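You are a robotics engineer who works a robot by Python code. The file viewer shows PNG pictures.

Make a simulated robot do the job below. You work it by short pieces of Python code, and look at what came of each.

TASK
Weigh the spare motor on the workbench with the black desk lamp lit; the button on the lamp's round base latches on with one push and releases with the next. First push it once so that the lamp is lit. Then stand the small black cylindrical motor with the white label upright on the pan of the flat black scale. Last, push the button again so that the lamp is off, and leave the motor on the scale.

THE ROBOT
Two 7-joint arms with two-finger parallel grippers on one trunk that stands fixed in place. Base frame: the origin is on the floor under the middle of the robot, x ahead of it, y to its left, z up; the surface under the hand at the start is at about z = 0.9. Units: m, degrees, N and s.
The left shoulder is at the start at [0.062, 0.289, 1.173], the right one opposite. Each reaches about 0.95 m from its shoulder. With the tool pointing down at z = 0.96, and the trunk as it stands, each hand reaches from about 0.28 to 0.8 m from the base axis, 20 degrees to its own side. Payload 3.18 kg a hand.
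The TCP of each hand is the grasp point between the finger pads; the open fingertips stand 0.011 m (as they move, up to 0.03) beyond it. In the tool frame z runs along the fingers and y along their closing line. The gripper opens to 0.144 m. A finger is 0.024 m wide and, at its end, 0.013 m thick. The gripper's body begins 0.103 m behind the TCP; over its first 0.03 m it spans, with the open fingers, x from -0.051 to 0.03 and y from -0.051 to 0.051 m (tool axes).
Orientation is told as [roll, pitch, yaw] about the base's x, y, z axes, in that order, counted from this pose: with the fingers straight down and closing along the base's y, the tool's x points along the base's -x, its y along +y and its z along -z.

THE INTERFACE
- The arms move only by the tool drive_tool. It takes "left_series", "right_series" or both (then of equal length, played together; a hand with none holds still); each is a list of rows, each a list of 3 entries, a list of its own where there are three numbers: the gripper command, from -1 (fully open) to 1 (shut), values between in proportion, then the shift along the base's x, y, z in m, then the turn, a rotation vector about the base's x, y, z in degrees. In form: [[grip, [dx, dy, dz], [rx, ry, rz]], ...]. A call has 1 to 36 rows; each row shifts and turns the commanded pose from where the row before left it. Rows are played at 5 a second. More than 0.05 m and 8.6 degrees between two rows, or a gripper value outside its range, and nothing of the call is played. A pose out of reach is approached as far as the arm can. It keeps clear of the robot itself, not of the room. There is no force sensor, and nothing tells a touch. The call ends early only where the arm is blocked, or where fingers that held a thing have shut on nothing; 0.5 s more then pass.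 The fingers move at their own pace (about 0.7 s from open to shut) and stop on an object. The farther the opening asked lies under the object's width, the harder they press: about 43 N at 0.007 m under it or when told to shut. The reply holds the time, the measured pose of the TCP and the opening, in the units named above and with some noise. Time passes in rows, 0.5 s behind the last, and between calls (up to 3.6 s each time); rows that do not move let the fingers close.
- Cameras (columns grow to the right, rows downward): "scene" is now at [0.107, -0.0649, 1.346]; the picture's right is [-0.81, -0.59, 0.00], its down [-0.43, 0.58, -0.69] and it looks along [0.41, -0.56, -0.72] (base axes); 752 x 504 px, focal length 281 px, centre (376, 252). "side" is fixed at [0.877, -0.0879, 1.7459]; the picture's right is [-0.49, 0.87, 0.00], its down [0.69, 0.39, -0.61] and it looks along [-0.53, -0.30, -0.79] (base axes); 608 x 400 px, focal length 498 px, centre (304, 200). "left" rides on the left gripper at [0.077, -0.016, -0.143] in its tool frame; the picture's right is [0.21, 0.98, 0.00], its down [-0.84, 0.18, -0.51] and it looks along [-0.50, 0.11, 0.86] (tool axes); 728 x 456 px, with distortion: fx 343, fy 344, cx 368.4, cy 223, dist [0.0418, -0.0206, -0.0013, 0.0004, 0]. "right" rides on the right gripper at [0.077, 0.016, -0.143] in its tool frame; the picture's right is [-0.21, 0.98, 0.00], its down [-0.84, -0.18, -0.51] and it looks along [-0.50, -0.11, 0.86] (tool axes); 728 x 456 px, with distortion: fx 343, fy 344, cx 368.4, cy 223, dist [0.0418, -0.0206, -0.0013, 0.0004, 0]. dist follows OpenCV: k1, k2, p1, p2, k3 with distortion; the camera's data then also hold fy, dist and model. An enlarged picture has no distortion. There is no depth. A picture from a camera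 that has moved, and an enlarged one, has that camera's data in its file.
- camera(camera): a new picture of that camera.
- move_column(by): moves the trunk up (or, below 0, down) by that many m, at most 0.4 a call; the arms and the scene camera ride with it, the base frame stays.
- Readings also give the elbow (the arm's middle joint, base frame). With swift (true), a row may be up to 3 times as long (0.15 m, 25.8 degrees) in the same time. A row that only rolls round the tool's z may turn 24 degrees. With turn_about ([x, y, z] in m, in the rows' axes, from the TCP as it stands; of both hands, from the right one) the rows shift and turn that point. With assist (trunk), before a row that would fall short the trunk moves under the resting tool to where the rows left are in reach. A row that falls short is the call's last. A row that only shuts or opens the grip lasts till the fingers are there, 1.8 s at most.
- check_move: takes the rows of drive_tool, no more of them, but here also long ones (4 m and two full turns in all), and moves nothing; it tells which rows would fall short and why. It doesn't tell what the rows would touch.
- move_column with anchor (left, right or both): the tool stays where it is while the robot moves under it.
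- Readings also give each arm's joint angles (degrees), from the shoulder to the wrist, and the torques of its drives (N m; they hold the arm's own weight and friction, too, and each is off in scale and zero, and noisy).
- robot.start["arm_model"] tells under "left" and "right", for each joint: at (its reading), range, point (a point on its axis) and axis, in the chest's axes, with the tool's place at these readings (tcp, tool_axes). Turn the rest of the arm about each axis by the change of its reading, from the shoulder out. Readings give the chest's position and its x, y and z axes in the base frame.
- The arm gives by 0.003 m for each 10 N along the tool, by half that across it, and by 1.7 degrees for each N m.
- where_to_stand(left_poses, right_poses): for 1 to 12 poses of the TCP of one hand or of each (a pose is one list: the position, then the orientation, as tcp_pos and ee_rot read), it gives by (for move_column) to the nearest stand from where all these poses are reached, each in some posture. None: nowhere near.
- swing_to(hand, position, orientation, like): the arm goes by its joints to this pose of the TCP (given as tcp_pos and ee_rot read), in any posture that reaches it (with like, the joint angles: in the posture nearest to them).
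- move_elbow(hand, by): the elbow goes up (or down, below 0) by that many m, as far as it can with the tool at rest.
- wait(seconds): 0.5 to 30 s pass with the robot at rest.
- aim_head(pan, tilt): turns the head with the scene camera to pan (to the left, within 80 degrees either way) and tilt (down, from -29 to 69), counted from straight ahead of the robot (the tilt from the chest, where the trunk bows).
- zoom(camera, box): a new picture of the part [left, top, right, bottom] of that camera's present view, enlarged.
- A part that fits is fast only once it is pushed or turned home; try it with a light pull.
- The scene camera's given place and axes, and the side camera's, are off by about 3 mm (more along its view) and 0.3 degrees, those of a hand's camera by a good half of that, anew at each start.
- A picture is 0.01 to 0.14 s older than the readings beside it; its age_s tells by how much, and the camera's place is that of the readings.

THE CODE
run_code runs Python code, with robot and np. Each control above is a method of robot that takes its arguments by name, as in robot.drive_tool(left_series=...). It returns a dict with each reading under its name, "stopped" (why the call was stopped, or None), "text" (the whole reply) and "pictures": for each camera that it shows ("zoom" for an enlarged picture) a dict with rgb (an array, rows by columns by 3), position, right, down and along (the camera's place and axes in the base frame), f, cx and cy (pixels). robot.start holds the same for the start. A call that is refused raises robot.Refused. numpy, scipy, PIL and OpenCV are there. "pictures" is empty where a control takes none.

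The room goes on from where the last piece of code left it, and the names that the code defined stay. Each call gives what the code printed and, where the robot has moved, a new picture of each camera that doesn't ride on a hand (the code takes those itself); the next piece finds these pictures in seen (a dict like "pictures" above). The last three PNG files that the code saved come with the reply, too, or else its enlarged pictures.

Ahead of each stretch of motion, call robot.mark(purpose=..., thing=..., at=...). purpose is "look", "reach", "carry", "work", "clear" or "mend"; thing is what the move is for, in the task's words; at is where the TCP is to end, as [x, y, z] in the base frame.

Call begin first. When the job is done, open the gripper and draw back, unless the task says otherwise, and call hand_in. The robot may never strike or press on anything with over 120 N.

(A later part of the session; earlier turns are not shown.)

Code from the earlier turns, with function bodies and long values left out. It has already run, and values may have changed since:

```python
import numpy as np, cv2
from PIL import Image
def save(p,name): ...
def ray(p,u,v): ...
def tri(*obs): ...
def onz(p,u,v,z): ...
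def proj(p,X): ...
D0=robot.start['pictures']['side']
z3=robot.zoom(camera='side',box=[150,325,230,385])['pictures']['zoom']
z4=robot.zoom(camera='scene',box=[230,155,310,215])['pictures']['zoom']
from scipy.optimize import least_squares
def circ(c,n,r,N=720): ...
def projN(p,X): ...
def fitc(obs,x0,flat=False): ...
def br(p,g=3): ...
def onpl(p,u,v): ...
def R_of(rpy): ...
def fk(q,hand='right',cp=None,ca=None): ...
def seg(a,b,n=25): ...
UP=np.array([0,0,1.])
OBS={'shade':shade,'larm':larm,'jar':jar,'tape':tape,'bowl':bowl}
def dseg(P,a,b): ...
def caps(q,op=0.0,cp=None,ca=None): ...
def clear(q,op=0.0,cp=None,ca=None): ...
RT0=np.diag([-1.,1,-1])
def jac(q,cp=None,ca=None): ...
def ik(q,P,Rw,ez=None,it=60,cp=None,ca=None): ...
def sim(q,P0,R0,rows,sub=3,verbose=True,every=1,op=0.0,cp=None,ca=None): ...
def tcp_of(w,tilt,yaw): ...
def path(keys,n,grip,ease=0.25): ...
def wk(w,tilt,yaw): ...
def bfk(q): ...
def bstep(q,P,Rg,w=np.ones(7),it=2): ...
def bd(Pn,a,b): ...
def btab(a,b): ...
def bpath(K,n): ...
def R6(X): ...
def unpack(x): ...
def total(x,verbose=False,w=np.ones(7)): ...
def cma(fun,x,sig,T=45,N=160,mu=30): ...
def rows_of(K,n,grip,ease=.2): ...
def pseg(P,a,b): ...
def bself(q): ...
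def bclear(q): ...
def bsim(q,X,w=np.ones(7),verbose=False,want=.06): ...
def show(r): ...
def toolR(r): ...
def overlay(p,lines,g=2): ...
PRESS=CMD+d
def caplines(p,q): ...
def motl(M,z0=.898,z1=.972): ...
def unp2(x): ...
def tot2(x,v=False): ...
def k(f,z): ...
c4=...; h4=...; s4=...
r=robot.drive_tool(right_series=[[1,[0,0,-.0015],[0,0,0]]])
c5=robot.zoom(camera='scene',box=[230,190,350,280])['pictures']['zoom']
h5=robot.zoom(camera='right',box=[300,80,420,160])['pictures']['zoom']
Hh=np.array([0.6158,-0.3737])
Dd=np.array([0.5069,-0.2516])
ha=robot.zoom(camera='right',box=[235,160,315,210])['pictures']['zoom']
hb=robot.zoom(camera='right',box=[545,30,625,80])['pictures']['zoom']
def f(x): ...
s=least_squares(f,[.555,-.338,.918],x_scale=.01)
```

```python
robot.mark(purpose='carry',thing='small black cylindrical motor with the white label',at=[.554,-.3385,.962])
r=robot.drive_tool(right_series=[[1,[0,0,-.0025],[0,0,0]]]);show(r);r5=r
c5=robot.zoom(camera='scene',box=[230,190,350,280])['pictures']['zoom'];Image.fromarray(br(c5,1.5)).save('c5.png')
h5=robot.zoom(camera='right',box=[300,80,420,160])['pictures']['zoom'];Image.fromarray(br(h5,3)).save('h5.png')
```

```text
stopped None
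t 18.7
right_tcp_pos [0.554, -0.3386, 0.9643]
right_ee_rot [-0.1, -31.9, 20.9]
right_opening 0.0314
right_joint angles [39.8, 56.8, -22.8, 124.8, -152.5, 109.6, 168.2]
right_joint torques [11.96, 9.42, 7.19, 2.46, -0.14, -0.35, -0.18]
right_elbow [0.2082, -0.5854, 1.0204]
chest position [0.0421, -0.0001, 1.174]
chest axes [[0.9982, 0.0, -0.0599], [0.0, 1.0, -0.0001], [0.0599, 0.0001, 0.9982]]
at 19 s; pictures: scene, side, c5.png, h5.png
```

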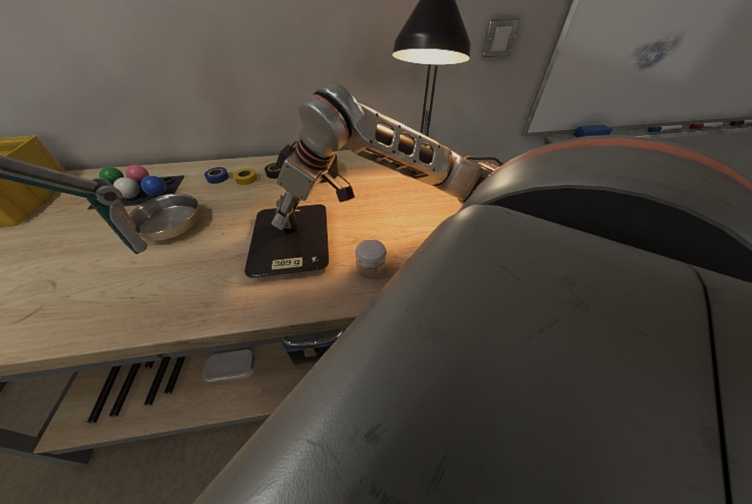

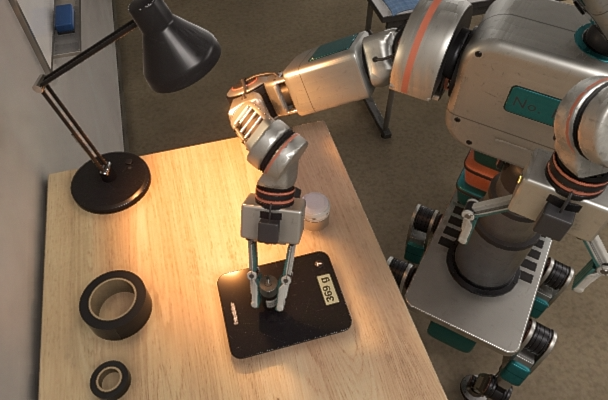

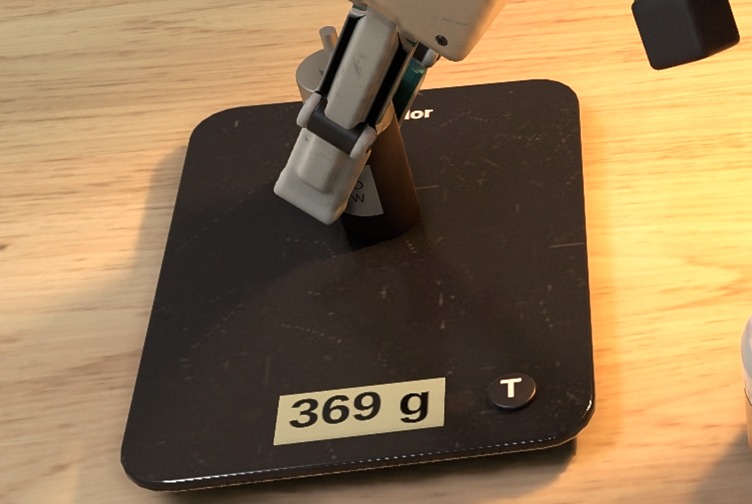

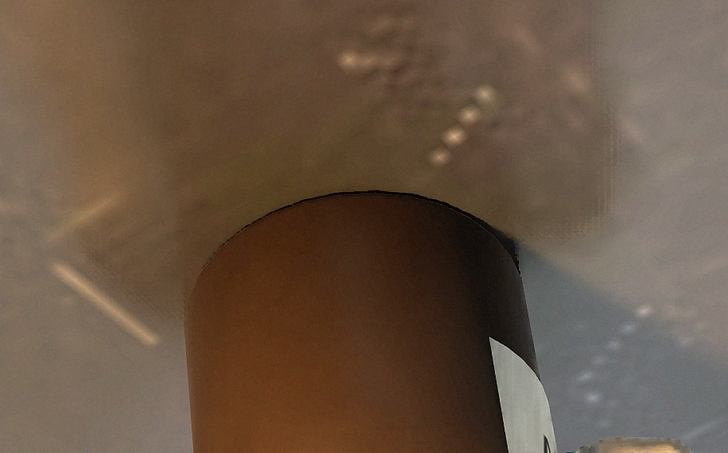

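```python
P5=np.array(r5['right_tcp_pos']);q5=np.array(r5['right_joint angles'])
MP=np.array([.555,-.3385,0])
mot=np.vstack([circ(MP+[0,0,z],UP,.016,13) for z in(.93,.95,.97,.992)]+[[MP+[0,0,1.0]],[MP+[0,0,1.01]]]);OBS['motor']=mot
HOV=np.r_[PRESS[:2],.968,33,28,0]
def unp3(x):
    N=len(x);return np.concatenate([np.tile(np.r_[P5,32,21,0],(N,1,1)),x.reshape(N,-1,6),np.tile(HOV,(N,1,1))],1)
def fingc(X,op):
    R=R6(X).as_matrix()@RT0;p=X[:,:3]
    return np.min([bd(mot,p+R@np.array([xx,s*(op/2+.007),.022]),p+R@np.array([xx,s*(op/2+.007),-.05]))-.008 for s in(-1,1) for xx in(-.006,.006)],0)
def tot3(x,v=False):
    X=bpath(unp3(x),30);q,c=bsim(np.tile(q5,(len(x),1)),X,verbose=v)
    for i in range(1,11): c+=(np.maximum(0,min(.019+.002*i,.03)-fingc(X[:,i],.08))*100)**2*3
    for i in range(3,29): c+=(np.maximum(0,.975-X[:,i,2])*100)**2
    return c
x3=np.array([[.50,-.38,.99,34,30,-5],[.47,-.49,.98,42,31,-17],[.43,-.59,.975,46,30,-19],[.405,-.69,.975,42,29,-11]]).ravel()
x3=cma(tot3,x3,np.tile([.01,.01,.008,3,4,4],4),T=40)
K5=unp3(x3[None])[0];print(np.round(K5,3))
g5=np.ones(24);g5[:9]=-.11
rows5=rows_of(K5,24,g5,ease=.18)
print(robot.check_move(right_series=rows5)['text'])
Q5=sim(q5,P5,R_of([0,-32,21]),rows5);print(np.round(bclear(np.array(Q5)).min(0),3))
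```

```text
[[ 0.554 -0.339  0.964 32.    21.     0.   ]
 [ 0.491 -0.385  0.978 41.269 33.07  -5.147]
 [ 0.441 -0.477  0.974 47.411 31.973 -9.08 ]
 [ 0.406 -0.586  0.979 47.67  30.524 -7.857]
 [ 0.403 -0.692  0.983 41.771 29.185 -4.263]
 [ 0.413 -0.795  0.968 33.    28.     0.   ]]
every row is in reach
0 [ 0.552 -0.34   0.965] [  38.   57.  -22.  125. -152.  109.  168.] el [ 0.2  -0.59  1.02] {'motor': (0.017, 'f-1'), 'table': (0.027, 'elbow')}
1 [ 0.546 -0.343  0.967] [  36.   58.  -20.  126. -151.  107.  167.] el [ 0.19 -0.59  1.02] {'jar': (0.068, 'cam'), 'motor': (0.017, 'f1'), 'table': (0.028, 'elbow')}
2 [ 0.536 -0.348  0.969] [  32.   60.  -15.  128. -148.  104.  166.] el [ 0.18 -0.6   1.02] {'jar': (0.066, 'cam'), 'motor': (0.018, 'f1'), 'table': (0.029, 'elbow')}
3 [ 0.522 -0.357  0.973] [  24.   63.   -8.  131. -144.   99.  165.] el [ 0.15 -0.61  1.03] {'shade': (0.065, 'fore'), 'jar': (0.064, 'cam'), 'motor': (0.024, 'f1'), 'table': (0.031, 'elbow')}
4 [ 0.505 -0.37   0.977] [  12.   64.    4.  133. -140.   94.  162.] el [ 0.12 -0.62  1.02] {'shade': (0.059, 'fore'), 'jar': (0.064, 'cam'), 'motor': (0.036, 'f1'), 'table': (0.038, 'elbow')}
5 [ 0.489 -0.388  0.979] [  -1.   62.   18.  135. -137.   92.  157.] el [ 0.08 -0.62  1.01] {'shade': (0.052, 'fore'), 'jar': (0.064, 'k1'), 'motor': (0.051, 'f1'), 'table': (0.039, 'elbow')}
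6 [ 0.474 -0.409  0.978] [  -9.   58.   29.  136. -136.   92.  152.] el [ 0.05 -0.61  0.99] {'shade': (0.05, 'fore'), 'jar': (0.051, 'k1'), 'motor': (0.068, 'f1'), 'table': (0.035, 'elbow')}
7 [ 0.461 -0.433  0.977] [ -15.   54.   37.  137. -135.   92.  147.] el [ 0.02 -0.59  0.98] {'shade': (0.052, 'fore'), 'jar': (0.044, 'k1'), 'table': (0.034, 'elbow')}
8 [ 0.45  -0.457  0.975] [ -19.   50.   43.  136. -134.   92.  142.] el [-0.   -0.58  0.96] {'shade': (0.054, 'fore'), 'jar': (0.046, 'k1'), 'table': (0.035, 'elbow')}
9 [ 0.439 -0.483  0.974] [ -22.   47.   48.  135. -132.   92.  137.] el [-0.02 -0.57  0.96] {'shade': (0.055, 'fore'), 'table': (0.037, 'elbow')}
10 [ 0.429 -0.508  0.975] [ -24.   45.   52.  132. -129.   93.  132.] el [-0.03 -0.56  0.95] {'shade': (0.055, 'fore'), 'table': (0.041, 'elbow')}
11 [ 0.419 -0.535  0.976] [ -26.   45.   56.  129. -127.   94.  127.] el [-0.04 -0.56  0.96] {'shade': (0.054, 'fore'), 'table': (0.047, 'elbow')}
12 [ 0.411 -0.561  0.977] [ -27.   45.   60.  125. -124.   95.  123.] el [-0.05 -0.57  0.96] {'shade': (0.055, 'fore'), 'table': (0.054, 'elbow')}
13 [ 0.406 -0.588  0.979] [ -28.   47.   62.  121. -122.   97.  118.] el [-0.05 -0.57  0.97] {'shade': (0.057, 'fore'), 'table': (0.062, 'elbow')}
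14 [ 0.402 -0.615  0.981] [ -29.   49.   64.  115. -120.   98.  114.] el [-0.04 -0.58  0.98] {'shade': (0.06, 'fore')}
15 [ 0.401 -0.642  0.983] [ -30.   52.   65.  110. -119.  100.  111.] el [-0.04 -0.59  1.  ] {'shade': (0.064, 'wrist')}
16 [ 0.402 -0.669  0.983] [ -31.   55.   65.  104. -118.  101.  107.] el [-0.03 -0.6   1.02] {}
17 [ 0.404 -0.696  0.982] [ -32.   59.   65.   98. -117.  102.  103.] el [-0.02 -0.61  1.03] {}
18 [ 0.406 -0.722  0.98 ] [ -33.   63.   64.   91. -116.  103.   99.] el [-0.01 -0.63  1.05] {}
19 [ 0.408 -0.748  0.976] [ -33.   67.   63.   83. -116.  104.   95.] el [ 0.   -0.63  1.07] {'larm': (0.059, 'f-1')}
20 [ 0.41  -0.768  0.973] [ -34.   71.   61.   77. -114.  105.   92.] el [ 0.02 -0.64  1.09] {'larm': (0.042, 'f-1')}
21 [ 0.412 -0.783  0.97 ] [ -34.   74.   59.   72. -113.  105.   89.] el [ 0.03 -0.64  1.1 ] {'larm': (0.031, 'f-1')}
22 [ 0.412 -0.792  0.969] [ -34.   75.   57.   69. -112.  105.   87.] el [ 0.03 -0.65  1.11] {'larm': (0.026, 'f-1')}
23 [ 0.413 -0.795  0.968] [ -34.   76.   57.   68. -112.  105.   87.] el [ 0.04 -0.65  1.11] {'larm': (0.025, 'f-1')}
[0.051 0.058 0.056 0.064 0.025 0.034 0.183]
at 19 s; pictures: scene, side
```

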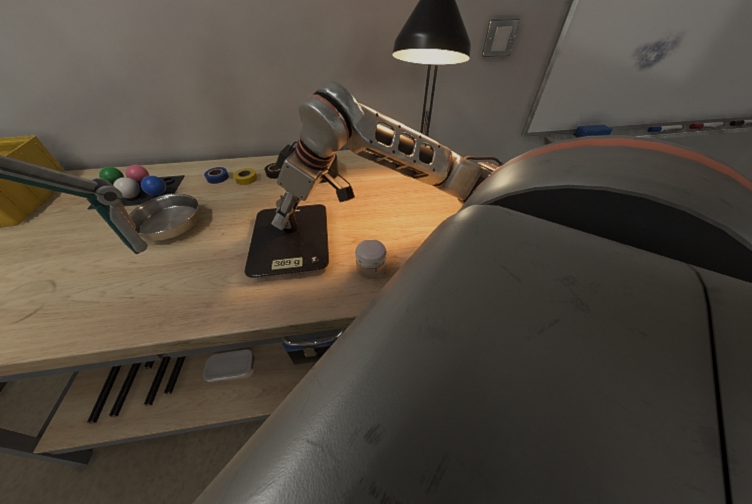

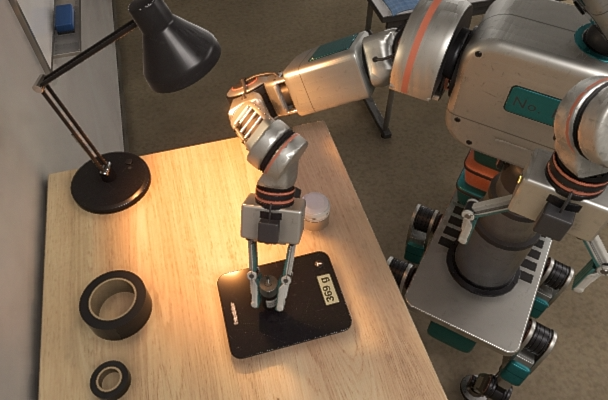

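```python
robot.mark(purpose='clear',thing='small black cylindrical motor with the white label',at=[float(a) for a in P5])
r=robot.drive_tool(right_series=[[-.11,[0,0,0],[0,0,0]]]);show(r)
assert r['right_opening']>.07
K5[0,:3]=r['right_tcp_pos'];g5=np.ones(24);g5[:6]=-.11
rows5=rows_of(K5,24,g5,ease=.18)
robot.mark(purpose='reach',thing="button on the lamp's round base",at=[float(a) for a in HOV[:3]])
r=robot.drive_tool(right_series=rows5);show(r);r6=r
hz6=robot.zoom(camera='right',box=[315,130,415,195])['pictures']['zoom'];save(hz6,'a.png')
c6=robot.zoom(camera='scene',box=[395,125,475,185])['pictures']['zoom'];Image.fromarray(br(c6,2)).save('b.png')
c7=robot.zoom(camera='scene',box=[230,190,350,280])['pictures']['zoom'];save(c7,'c.png')
```

```text
stopped None
t 19.8
right_tcp_pos [0.554, -0.339, 0.9618]
right_ee_rot [0.0, -31.8, 20.9]
right_opening 0.0803
right_joint angles [39.4, 56.8, -22.8, 124.8, -152.6, 109.3, 168.3]
right_joint torques [13.49, 9.82, 7.42, 3.25, -0.1, -0.48, -0.17]
right_elbow [0.2084, -0.5843, 1.0194]
chest position [0.0426, -0.0003, 1.1738]
chest axes [[0.9982, 0.0, -0.0604], [0.0, 1.0, 0.0], [0.0604, 0.0, 0.9982]]
stopped None
t 25.2
right_tcp_pos [0.4125, -0.7929, 0.9687]
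right_ee_rot [0.1, -32.9, 28.0]
right_opening 0.0002
right_joint angles [-33.5, 75.8, 57.1, 68.4, -112.4, 105.3, 87.2]
right_joint torques [5.57, 21.7, 8.47, 2.83, 0.73, 0.03, -0.12]
right_elbow [0.0386, -0.6486, 1.1147]
chest position [0.0424, -0.0003, 1.1738]
chest axes [[0.9982, 0.0, -0.0603], [0.0, 1.0, 0.0], [0.0603, 0.0, 0.9982]]
at 25 s; pictures: scene, side, a.png, b.png, c.png
```

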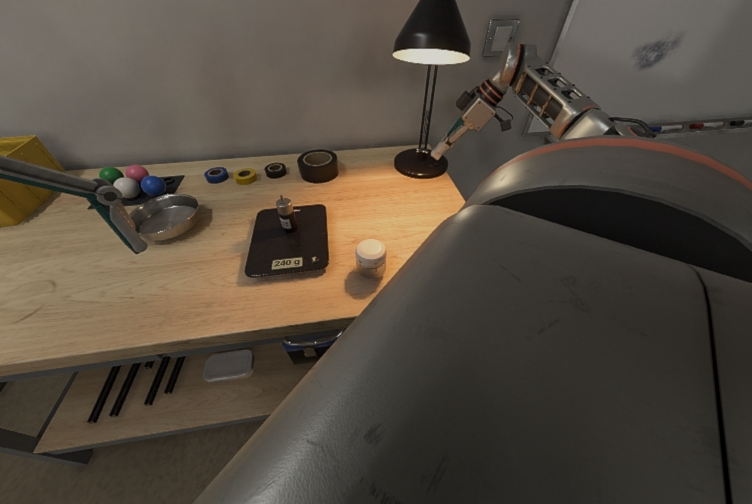

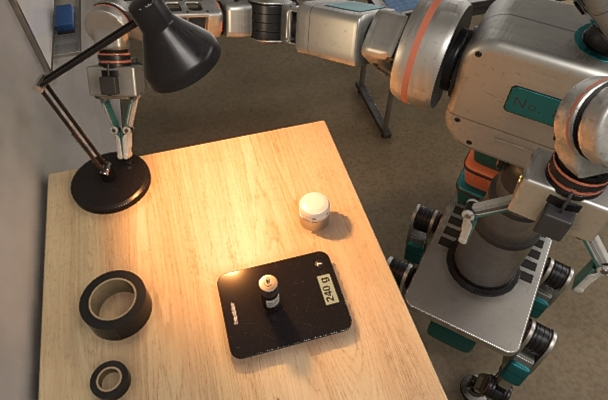

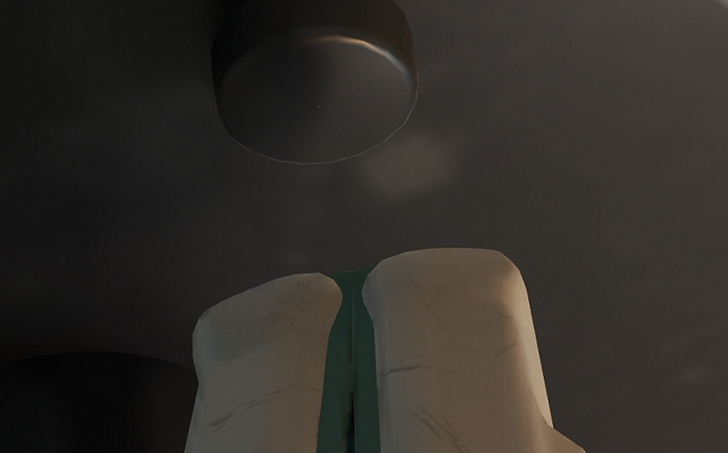

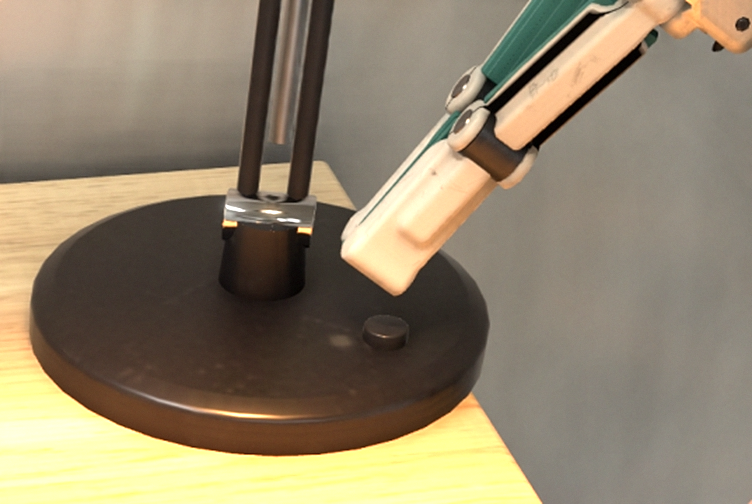

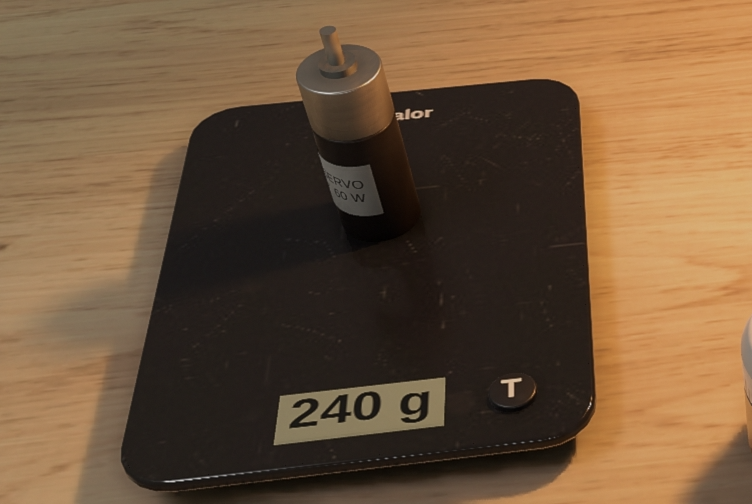

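```python
robot.mark(purpose='work',thing="button on the lamp's round base",at=[.4125,-.794,.9467])
rowsP2=[[1,[0,-.0005,-.004],[0,0,0]],[1,[0,-.0005,-.005],[0,0,0]],[1,[0,0,-.004],[0,0,0]]]+[[1,[0,0,-.003],[0,0,0]]]*3
r=robot.drive_tool(right_series=rowsP2);show(r);r7=r
P7=np.array([.4125,-.794,.9467]);o=[33,28,0]
K8=[np.r_[P7,o],np.r_[P7+[-.006,-.002,.028],o],np.r_[P7+[-.045,-.005,.06],o],np.r_[P7+[-.10,-.005,.085],o]]
g8=np.ones(9);g8[4:]=-1
rows8=rows_of(K8,9,g8,ease=.3)
print(robot.check_move(right_series=rows8)['text'])
Q8=sim(np.array(r7['right_joint angles']),P7,R_of([0,-33,28]),rows8);print(bself(np.array(Q8)).min(0))
```

```text
stopped None
t 26.7
right_tcp_pos [0.4128, -0.7953, 0.9511]
right_ee_rot [-0.2, -33.1, 28.1]
right_opening 0.0002
right_joint angles [-32.6, 74.8, 54.5, 68.2, -110.9, 102.6, 87.1]
right_joint torques [3.46, 18.69, 5.07, 2.77, 0.3, 0.16, -0.14]
right_elbow [0.0346, -0.6487, 1.1076]
chest position [0.0418, 0.0011, 1.174]
chest axes [[0.9982, 0.0, -0.0595], [0.0, 1.0, -0.0006], [0.0595, 0.0006, 0.9982]]
every row is in reach
0 [ 0.413 -0.794  0.951] [ -33.   75.   54.   68. -111.  102.   87.] el [ 0.04 -0.65  1.11] {'larm': (0.024, 'f-1')}
1 [ 0.412 -0.795  0.963] [ -33.   76.   56.   68. -112.  104.   87.] el [ 0.04 -0.65  1.11] {'larm': (0.025, 'f-1')}
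2 [ 0.402 -0.797  0.981] [ -35.   75.   61.   69. -115.  108.   86.] el [ 0.03 -0.65  1.11] {'larm': (0.036, 'f-1')}
3 [ 0.385 -0.798  0.995] [ -37.   74.   66.   70. -119.  113.   84.] el [ 0.02 -0.65  1.11] {'larm': (0.054, 'f-1')}
4 [ 0.366 -0.799  1.007] [ -39.   73.   72.   71. -122.  118.   81.] el [ 0.01 -0.64  1.11] {'larm': (0.056, 'f-1')}
5 [ 0.347 -0.799  1.017] [ -42.   71.   77.   73. -125.  122.   79.] el [ 0.   -0.64  1.11] {}
6 [ 0.328 -0.799  1.026] [ -44.   69.   81.   74. -127.  125.   77.] el [-0.01 -0.64  1.1 ] {}
7 [ 0.316 -0.799  1.03 ] [ -46.   69.   84.   75. -128.  127.   76.] el [-0.02 -0.64  1.1 ] {}
8 [ 0.312 -0.799  1.032] [ -46.   68.   85.   75. -128.  128.   75.] el [-0.02 -0.64  1.1 ] {}
[0.0302 0.1984]
at 27 s; pictures: scene, side
```

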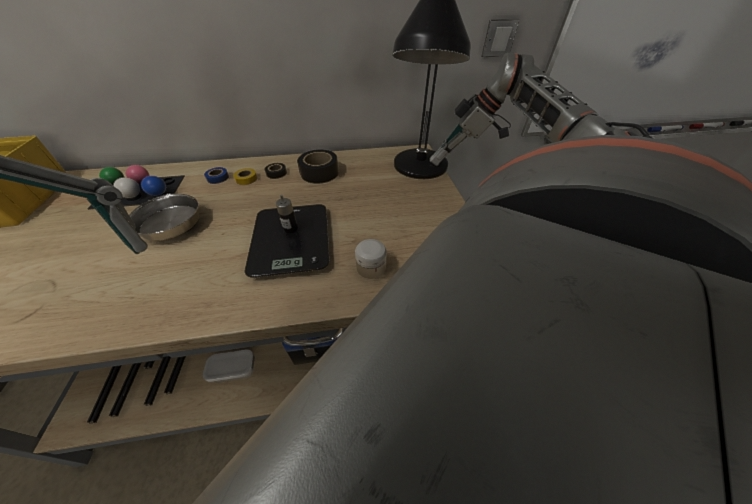

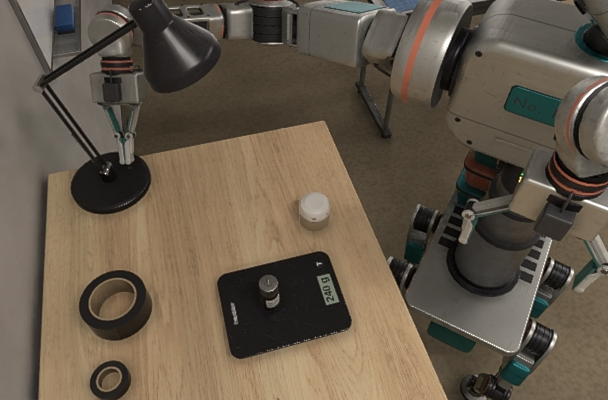

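```python
robot.mark(purpose='clear',thing="button on the lamp's round base",at=[float(a) for a in K8[-1][:3]])
r=robot.drive_tool(right_series=rows8);show(r)
e1=robot.zoom(camera='side',box=[205,240,365,370])['pictures']['zoom'];save(e1,'a.png')
e2=robot.camera(camera='side')['pictures']['side']
Image.fromarray(np.clip(np.abs(e2['rgb'].astype(int)-D0['rgb'].astype(int))*3,0,255).astype(np.uint8)).save('diff.png')
```

```text
stopped None
t 29.1
right_tcp_pos [0.3142, -0.7987, 1.0305]
right_ee_rot [0.3, -33.1, 27.8]
right_opening 0.144
right_joint angles [-45.9, 68.4, 84.7, 75.0, -128.7, 128.1, 75.4]
right_joint torques [0.38, 17.93, 8.13, 3.74, 0.6, 0.32, -0.15]
right_elbow [-0.0164, -0.6393, 1.1008]
chest position [0.0423, 0.0002, 1.1732]
chest axes [[0.9982, -0.0001, -0.0604], [0.0001, 1.0, 0.0001], [0.0604, -0.0001, 0.9982]]
at 29 s; pictures: scene, side, a.png, diff.png
```

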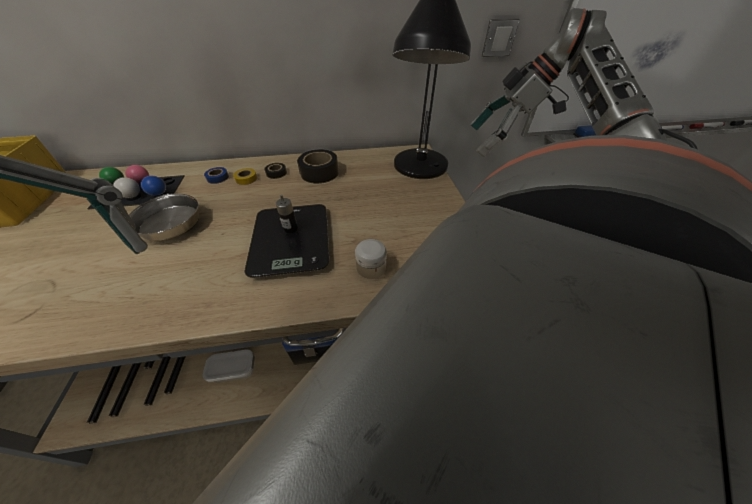

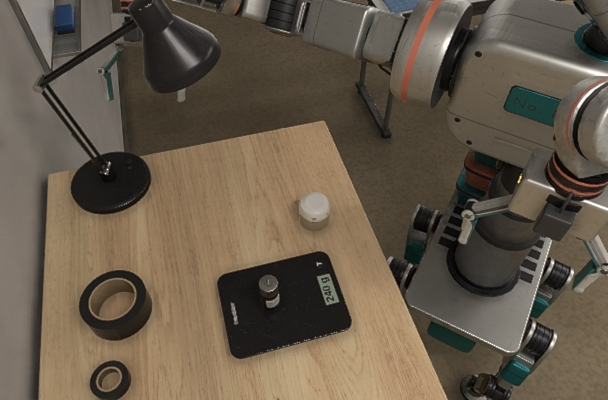

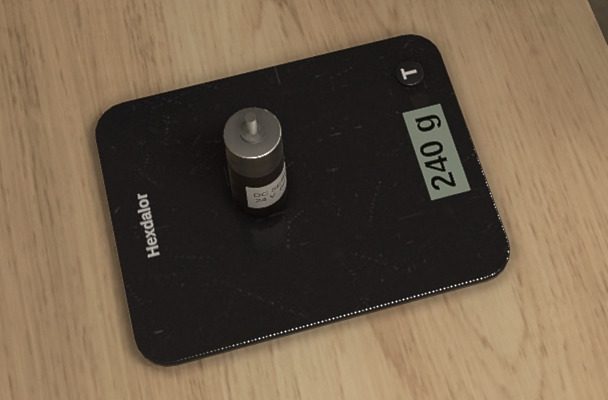

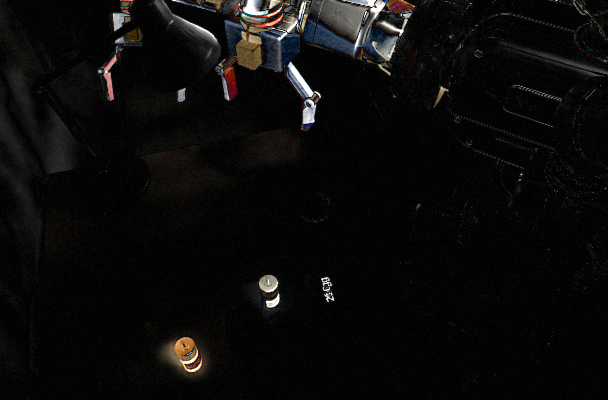

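Request:
hand_in()

```text
Handed in.
```

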